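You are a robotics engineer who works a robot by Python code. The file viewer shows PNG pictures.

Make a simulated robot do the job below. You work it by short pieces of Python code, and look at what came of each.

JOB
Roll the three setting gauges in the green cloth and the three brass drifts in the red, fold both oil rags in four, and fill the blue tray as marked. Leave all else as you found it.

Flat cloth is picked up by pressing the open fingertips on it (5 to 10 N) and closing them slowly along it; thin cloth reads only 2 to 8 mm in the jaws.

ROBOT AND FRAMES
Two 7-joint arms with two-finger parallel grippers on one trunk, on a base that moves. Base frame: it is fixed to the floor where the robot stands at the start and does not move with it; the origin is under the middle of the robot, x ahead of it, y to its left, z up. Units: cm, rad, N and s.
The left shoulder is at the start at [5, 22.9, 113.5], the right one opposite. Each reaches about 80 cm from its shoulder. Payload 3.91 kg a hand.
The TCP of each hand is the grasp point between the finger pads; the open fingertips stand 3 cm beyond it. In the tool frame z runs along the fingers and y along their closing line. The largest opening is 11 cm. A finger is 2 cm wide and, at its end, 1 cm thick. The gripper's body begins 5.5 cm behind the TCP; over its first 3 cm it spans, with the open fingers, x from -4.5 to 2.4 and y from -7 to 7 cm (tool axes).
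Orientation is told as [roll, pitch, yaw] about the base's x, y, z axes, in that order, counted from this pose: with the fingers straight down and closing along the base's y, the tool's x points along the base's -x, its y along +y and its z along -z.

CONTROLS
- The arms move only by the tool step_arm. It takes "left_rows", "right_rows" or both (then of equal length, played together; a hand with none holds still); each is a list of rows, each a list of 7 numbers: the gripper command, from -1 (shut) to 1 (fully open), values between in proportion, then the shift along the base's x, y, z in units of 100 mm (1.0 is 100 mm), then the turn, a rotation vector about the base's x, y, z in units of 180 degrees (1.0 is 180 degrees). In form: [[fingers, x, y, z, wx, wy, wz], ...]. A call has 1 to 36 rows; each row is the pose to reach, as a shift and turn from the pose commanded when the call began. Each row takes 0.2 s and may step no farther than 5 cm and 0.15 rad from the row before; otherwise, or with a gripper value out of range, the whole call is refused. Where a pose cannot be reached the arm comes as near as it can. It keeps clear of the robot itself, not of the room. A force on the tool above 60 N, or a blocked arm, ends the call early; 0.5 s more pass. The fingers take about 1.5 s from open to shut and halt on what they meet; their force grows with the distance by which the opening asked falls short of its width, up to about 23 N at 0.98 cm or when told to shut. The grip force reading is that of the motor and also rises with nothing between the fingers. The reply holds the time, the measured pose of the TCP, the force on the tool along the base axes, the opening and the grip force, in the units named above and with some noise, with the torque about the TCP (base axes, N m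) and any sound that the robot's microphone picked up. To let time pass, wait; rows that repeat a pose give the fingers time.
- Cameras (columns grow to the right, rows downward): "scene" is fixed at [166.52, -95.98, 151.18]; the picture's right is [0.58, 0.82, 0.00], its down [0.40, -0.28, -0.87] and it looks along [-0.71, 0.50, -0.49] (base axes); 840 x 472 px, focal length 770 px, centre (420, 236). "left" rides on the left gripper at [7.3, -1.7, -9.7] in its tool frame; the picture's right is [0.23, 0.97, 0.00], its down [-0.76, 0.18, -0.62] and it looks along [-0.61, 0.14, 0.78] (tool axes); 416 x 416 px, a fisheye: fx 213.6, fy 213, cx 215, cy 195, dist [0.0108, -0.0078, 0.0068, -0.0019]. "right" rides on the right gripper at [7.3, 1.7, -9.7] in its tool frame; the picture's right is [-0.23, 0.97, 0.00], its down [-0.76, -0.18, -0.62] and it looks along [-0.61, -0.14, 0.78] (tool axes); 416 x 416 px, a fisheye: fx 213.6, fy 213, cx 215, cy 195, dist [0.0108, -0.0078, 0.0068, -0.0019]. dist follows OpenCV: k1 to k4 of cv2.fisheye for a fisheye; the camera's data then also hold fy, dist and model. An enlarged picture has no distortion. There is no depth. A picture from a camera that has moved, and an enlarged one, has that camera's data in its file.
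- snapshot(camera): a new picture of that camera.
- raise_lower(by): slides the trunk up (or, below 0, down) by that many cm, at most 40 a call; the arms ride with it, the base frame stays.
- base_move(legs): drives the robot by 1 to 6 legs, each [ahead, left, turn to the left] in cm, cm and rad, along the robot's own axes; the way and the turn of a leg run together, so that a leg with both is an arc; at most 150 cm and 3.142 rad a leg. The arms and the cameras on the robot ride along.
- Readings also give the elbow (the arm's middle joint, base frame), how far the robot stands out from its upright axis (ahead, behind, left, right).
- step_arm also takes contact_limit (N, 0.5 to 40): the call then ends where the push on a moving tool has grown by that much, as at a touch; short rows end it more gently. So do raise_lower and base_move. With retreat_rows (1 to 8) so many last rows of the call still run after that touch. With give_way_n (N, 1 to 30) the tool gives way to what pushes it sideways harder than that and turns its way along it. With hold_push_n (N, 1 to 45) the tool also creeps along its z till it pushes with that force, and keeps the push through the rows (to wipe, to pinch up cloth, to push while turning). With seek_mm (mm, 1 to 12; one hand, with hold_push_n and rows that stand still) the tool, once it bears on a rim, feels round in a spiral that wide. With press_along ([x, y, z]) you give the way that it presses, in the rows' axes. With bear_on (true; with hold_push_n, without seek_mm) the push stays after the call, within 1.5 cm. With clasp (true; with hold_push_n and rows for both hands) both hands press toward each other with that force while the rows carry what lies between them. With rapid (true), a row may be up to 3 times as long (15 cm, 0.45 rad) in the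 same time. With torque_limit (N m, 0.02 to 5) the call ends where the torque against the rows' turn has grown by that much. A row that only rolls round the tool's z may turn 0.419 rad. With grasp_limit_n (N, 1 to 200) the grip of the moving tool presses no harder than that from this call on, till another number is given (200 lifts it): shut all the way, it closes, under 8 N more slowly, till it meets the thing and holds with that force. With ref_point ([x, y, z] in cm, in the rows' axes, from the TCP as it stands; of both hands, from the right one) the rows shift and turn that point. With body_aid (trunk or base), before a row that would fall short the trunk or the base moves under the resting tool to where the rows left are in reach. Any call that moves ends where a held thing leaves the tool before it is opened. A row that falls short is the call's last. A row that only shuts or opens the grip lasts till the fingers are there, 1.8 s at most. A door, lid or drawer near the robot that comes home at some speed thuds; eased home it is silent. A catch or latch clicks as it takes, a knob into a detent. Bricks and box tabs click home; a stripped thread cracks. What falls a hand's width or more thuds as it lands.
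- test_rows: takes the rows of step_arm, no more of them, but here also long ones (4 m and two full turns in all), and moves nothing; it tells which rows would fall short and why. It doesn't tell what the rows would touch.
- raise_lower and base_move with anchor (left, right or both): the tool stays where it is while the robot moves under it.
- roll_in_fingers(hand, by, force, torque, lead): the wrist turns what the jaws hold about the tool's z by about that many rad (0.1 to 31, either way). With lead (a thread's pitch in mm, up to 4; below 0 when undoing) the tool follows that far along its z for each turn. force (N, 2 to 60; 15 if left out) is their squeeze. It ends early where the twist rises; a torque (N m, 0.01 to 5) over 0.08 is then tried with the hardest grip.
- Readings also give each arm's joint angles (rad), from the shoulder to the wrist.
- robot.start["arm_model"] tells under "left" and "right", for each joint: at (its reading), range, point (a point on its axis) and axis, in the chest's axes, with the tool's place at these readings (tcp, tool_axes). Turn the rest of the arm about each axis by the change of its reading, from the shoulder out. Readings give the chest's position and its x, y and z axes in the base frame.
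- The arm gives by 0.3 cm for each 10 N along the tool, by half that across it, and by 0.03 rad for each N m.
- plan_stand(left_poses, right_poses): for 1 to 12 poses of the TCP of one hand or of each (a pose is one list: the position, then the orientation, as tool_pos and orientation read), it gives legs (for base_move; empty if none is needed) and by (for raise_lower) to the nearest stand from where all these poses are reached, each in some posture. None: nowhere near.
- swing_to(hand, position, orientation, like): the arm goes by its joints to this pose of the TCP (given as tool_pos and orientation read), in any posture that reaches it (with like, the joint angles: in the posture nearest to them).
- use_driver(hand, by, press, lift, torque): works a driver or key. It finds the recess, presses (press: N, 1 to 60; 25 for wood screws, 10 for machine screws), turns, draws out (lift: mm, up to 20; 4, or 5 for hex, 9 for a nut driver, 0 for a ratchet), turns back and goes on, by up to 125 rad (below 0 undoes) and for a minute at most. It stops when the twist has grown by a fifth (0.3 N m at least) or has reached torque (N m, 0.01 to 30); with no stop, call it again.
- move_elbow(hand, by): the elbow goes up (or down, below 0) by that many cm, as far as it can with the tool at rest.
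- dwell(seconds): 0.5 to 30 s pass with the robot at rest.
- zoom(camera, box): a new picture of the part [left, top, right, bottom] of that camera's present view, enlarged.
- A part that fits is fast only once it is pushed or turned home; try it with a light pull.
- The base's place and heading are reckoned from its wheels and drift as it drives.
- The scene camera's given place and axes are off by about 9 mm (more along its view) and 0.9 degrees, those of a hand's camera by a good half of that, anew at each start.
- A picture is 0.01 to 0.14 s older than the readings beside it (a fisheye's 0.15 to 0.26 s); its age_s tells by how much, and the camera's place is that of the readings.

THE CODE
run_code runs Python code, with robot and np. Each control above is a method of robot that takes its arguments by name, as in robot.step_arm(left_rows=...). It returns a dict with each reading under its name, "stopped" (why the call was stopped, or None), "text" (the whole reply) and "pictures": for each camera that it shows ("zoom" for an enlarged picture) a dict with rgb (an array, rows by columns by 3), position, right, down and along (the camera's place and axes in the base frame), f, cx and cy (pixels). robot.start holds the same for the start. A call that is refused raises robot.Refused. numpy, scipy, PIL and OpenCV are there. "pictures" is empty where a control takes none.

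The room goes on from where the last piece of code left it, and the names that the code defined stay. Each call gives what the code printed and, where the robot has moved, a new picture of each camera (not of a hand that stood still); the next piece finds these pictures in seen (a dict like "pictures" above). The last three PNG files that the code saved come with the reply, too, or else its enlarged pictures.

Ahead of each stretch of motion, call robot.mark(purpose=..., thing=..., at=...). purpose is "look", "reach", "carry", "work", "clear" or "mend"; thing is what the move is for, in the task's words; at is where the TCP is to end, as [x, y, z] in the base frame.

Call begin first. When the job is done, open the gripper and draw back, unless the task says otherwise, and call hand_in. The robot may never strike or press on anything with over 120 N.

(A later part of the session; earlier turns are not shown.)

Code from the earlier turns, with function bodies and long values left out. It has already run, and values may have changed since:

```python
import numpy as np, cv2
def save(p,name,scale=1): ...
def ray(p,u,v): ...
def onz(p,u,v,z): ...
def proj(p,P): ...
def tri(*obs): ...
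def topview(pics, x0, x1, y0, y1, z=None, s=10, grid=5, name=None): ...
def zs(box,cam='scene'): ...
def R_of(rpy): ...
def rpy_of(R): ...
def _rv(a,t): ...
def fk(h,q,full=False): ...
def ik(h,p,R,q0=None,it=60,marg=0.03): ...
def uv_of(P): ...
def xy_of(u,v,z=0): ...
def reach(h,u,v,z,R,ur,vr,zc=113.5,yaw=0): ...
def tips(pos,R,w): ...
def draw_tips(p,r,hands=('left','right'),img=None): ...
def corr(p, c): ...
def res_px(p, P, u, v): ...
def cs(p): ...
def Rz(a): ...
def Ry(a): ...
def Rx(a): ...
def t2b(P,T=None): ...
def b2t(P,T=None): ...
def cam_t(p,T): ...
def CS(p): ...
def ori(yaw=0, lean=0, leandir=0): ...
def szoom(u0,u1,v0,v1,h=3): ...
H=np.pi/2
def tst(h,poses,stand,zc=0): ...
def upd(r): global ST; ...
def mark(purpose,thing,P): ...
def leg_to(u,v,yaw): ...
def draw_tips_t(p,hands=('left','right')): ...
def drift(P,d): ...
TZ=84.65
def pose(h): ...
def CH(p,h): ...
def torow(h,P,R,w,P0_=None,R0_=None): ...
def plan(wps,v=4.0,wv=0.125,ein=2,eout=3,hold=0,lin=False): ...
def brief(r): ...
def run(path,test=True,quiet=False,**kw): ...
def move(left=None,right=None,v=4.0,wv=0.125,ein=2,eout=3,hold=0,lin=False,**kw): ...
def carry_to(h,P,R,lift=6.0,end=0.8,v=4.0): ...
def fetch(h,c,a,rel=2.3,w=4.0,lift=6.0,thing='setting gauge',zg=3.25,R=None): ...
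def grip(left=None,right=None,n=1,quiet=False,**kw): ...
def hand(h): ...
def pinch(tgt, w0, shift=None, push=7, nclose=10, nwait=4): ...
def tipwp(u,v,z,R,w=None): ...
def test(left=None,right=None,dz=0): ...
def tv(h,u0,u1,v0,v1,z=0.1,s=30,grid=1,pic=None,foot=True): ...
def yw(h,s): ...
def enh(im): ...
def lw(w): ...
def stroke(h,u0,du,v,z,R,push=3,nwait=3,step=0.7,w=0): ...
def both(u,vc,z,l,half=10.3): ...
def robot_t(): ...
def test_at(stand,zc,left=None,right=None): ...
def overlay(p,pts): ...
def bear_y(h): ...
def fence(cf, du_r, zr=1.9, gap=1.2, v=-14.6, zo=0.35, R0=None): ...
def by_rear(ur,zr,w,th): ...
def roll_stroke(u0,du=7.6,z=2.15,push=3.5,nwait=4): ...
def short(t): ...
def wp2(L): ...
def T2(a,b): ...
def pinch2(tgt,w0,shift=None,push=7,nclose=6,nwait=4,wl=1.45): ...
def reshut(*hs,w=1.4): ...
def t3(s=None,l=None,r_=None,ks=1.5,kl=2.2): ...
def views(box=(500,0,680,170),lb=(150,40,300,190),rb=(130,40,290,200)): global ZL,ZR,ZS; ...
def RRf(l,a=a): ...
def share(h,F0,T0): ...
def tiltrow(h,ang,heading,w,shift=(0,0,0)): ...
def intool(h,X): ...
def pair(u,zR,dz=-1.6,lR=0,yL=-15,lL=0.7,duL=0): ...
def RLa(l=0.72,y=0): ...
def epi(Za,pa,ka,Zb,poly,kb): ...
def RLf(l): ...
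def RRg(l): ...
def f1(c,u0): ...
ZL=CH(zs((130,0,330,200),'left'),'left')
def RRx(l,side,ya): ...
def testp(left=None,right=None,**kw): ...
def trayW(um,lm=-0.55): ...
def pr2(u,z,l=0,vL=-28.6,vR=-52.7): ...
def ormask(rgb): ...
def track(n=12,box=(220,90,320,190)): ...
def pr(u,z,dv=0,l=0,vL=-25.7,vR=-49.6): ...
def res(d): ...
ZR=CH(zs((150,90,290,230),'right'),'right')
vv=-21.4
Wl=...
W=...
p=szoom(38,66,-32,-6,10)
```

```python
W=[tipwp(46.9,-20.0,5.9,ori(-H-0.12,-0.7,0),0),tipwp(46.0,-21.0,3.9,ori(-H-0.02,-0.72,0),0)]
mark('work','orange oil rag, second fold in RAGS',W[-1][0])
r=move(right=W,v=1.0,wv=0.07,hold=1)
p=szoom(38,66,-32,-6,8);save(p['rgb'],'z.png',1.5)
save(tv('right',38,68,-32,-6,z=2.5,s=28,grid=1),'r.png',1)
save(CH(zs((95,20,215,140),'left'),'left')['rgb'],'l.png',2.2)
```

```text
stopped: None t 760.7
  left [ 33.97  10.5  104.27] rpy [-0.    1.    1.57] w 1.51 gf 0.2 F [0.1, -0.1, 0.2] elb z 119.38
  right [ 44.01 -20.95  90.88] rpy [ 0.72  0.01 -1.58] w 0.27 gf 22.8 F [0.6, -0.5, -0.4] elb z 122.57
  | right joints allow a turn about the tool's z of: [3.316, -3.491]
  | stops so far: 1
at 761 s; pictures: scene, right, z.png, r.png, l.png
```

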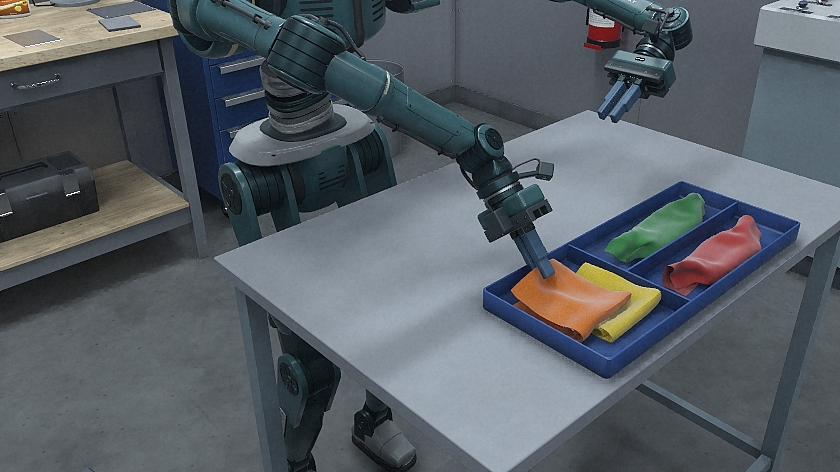

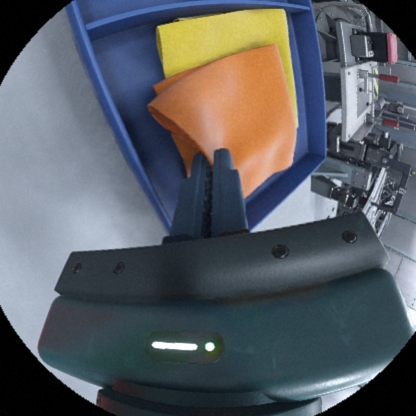

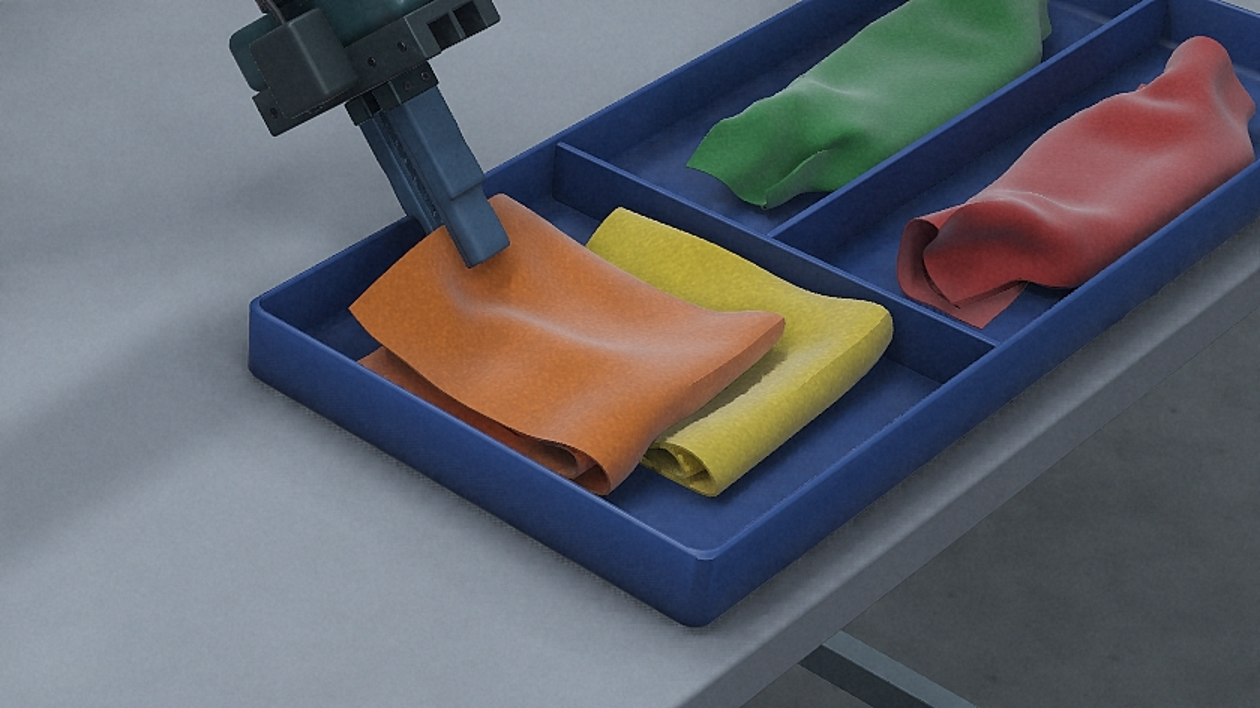

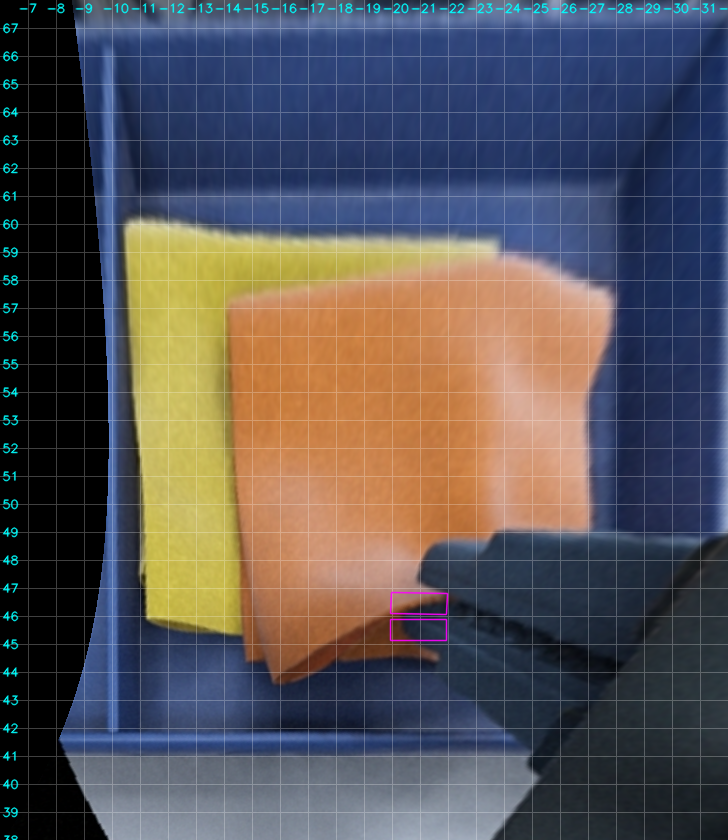

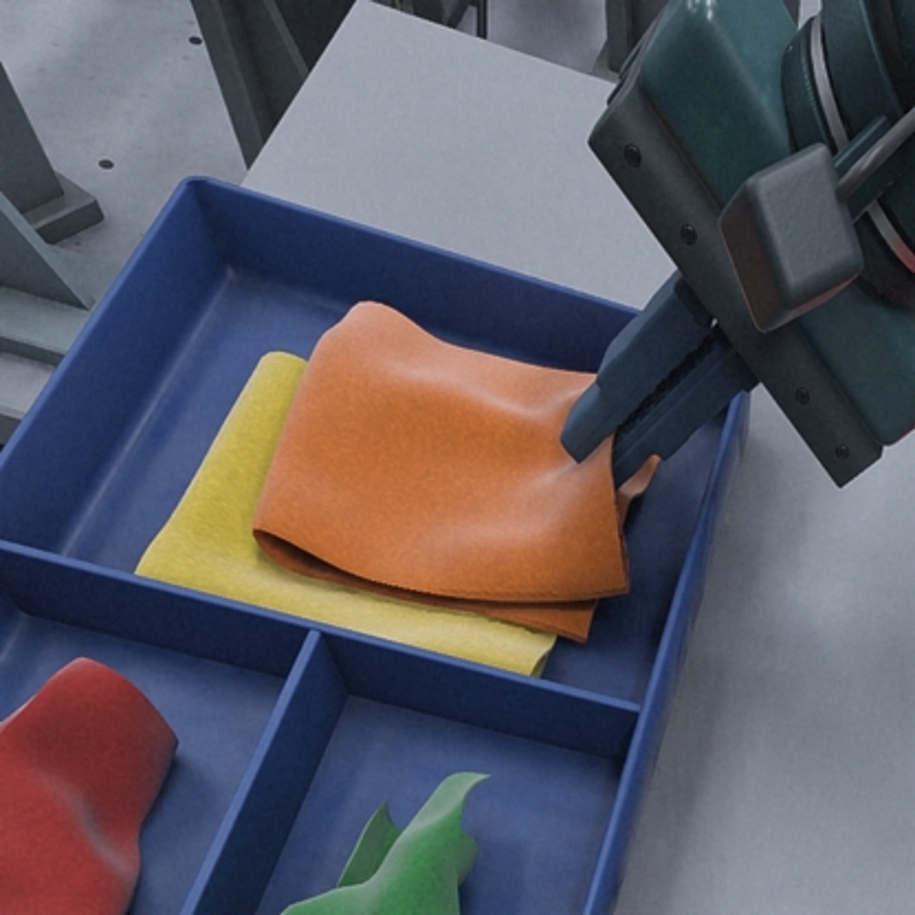

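```python
P,R=pose('right')
mark('clear','orange oil rag',tipwp(30,-27,22,RRg(-0.1))[0])
r=run({'right':[(P+[0.2,0,0.25],R,1.5),(P+[0.25,0,0.3],R,1.5),(P+[0.25,0,0.3],R,1.5)]},test=False,quiet=True)
Rr=[tipwp(43.9,-21,5.9,R,1.6),tipwp(41,-21.5,10.5,RRg(-0.55),3),tipwp(32,-27,21,RRg(-0.15),7)]
L=[tipwp(33.5,8,18.3,ori(H,0.97,H),2),tipwp(32.5,8,19,ori(H,0.85,H),3.5),tipwp(30,8,21,ori(H,0.4,H),7)]
r=move(left=L,right=Rr,v=[1.2,2.2,3.2],hold=2)
p=szoom(39,66,-31,26,6);save(p['rgb'],'z.png',1.5)
p=szoom(40,66,-31,-7,5);save(p['rgb'],'z2.png',1.5)
save(tv('right',38,68,-32,-6,z=2.5,s=28,grid=1,foot=False),'r.png',1)
```

```text
stopped: None t 764.5
  left [ 29.98   9.19 108.43] rpy [0.   0.4  1.57] w 6.86 gf 0.2 F [0.3, -0.3, 0.4] elb z 123.77
  right [ 31.51 -27.01 108.64] rpy [ 0.15  0.   -1.57] w 6.86 gf 0.0 F [0.3, -0.4, 0.0] elb z 134.09
  | left joints allow a turn about the tool's z of: [1.92, -4.014]
  | right joints allow a turn about the tool's z of: [3.491, -2.618]
  | stops so far: 1
at 765 s; pictures: scene, right, left, z.png, z2.png, r.png
```

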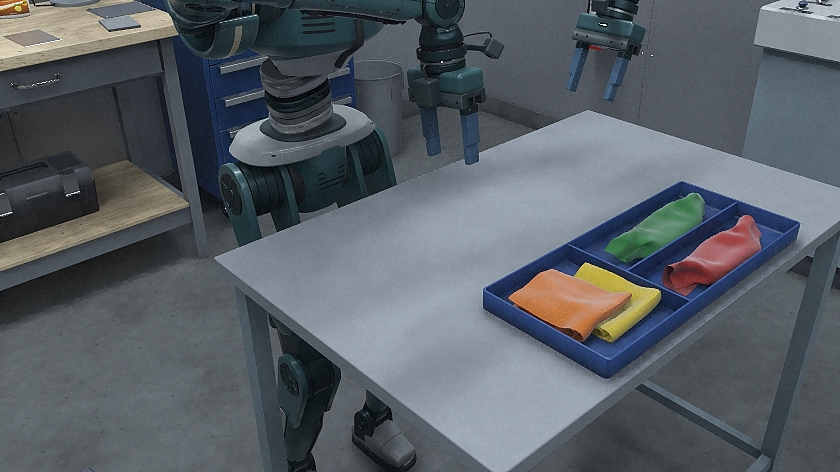

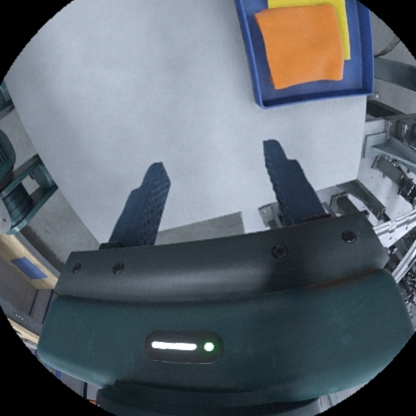

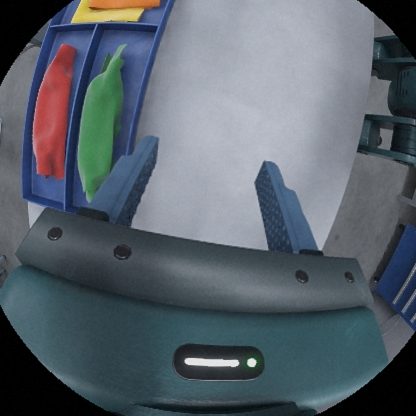

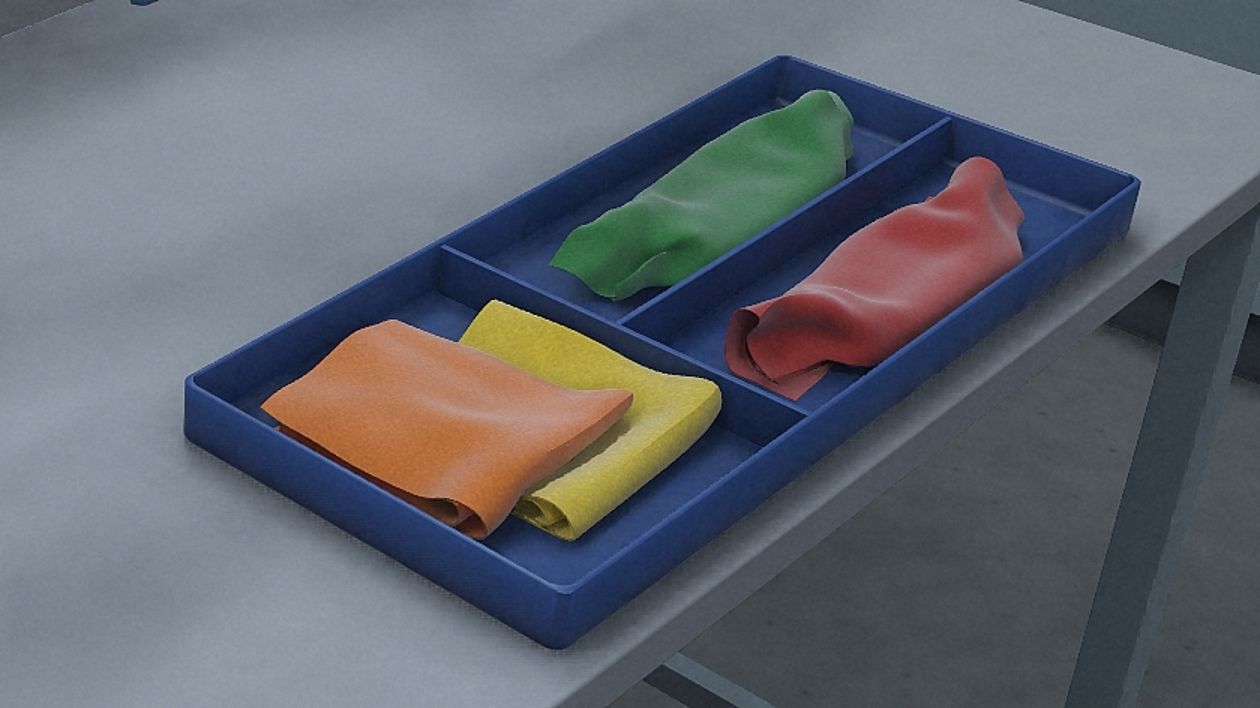

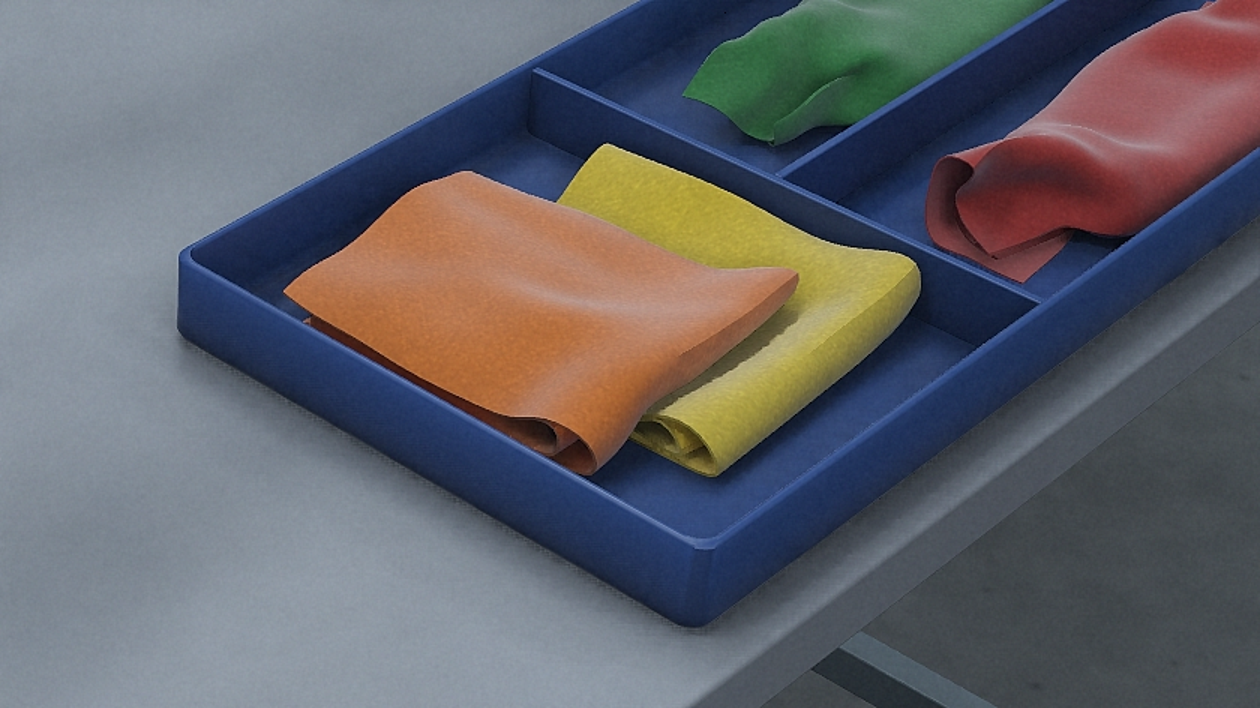

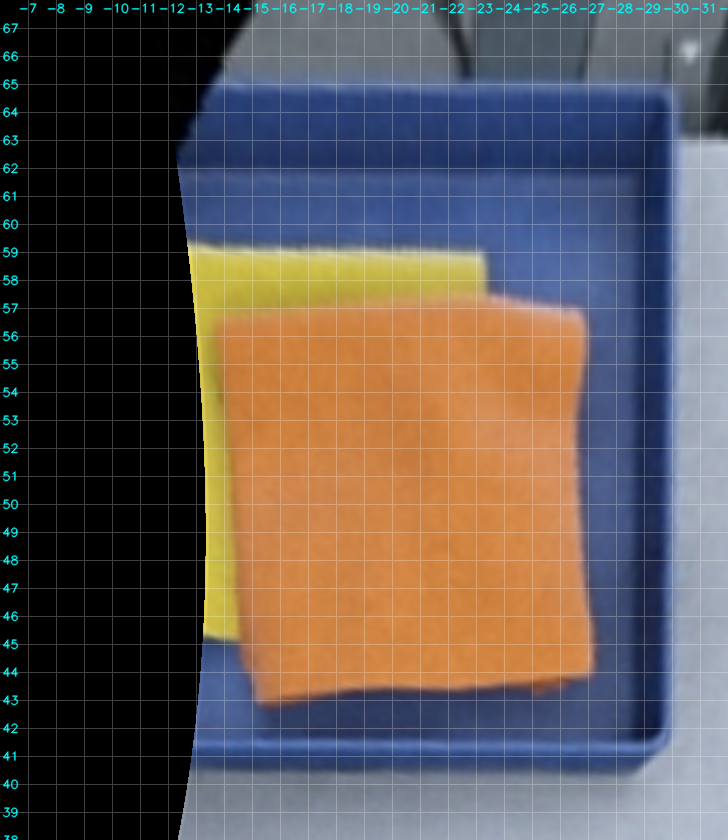

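```python
r=upd(robot.dwell(seconds=3))
now=robot.snapshot(camera='scene')['pictures']['scene']['rgb']
st=robot.start['pictures']['scene']['rgb']
save(np.vstack([st,now]).astype(np.uint8),'cmp.png',1.2)
save(CH(zs((10,0,180,220),'left'),'left')['rgb'],'l.png',2.2)
```

```text
at 768 s; pictures: scene, cmp.png, l.png
```

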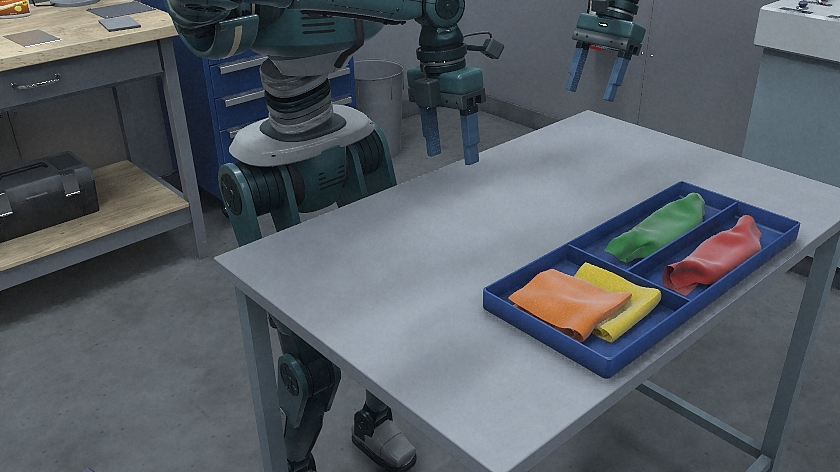

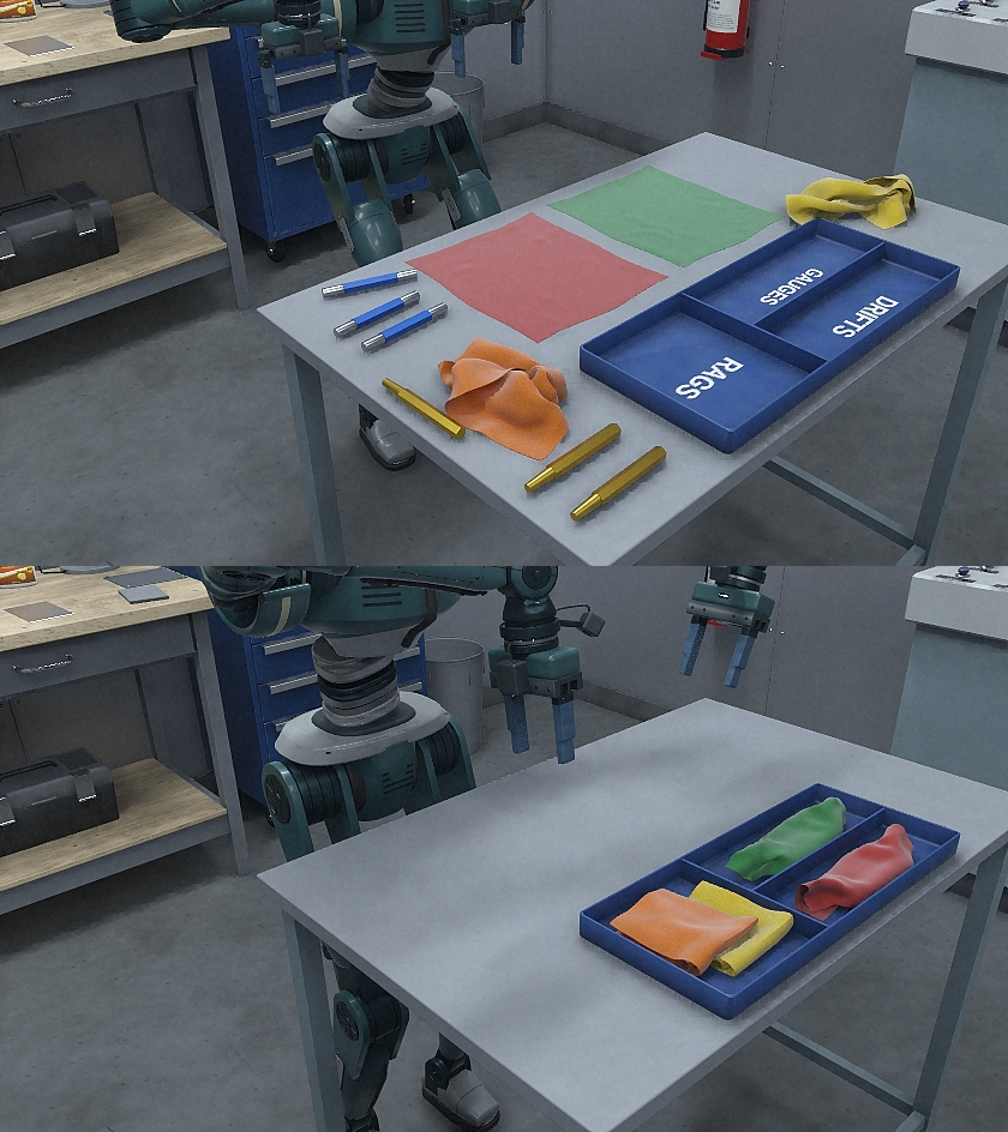

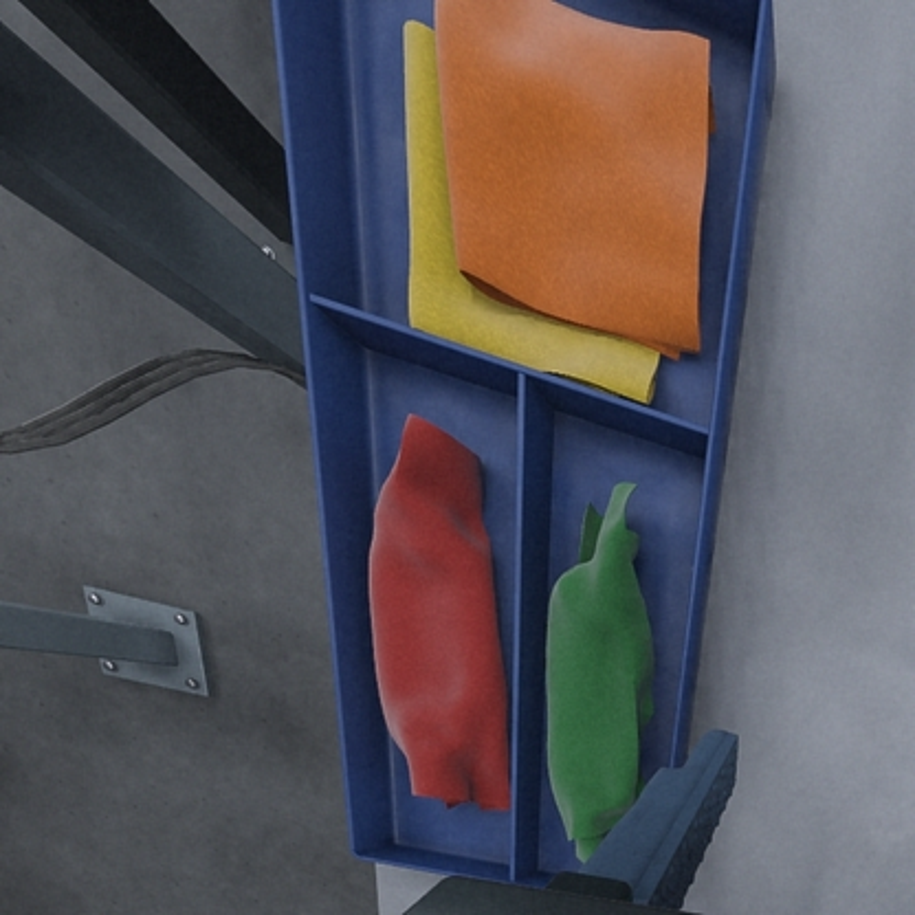

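Request:
hand_in()

```text
Handed in.
```

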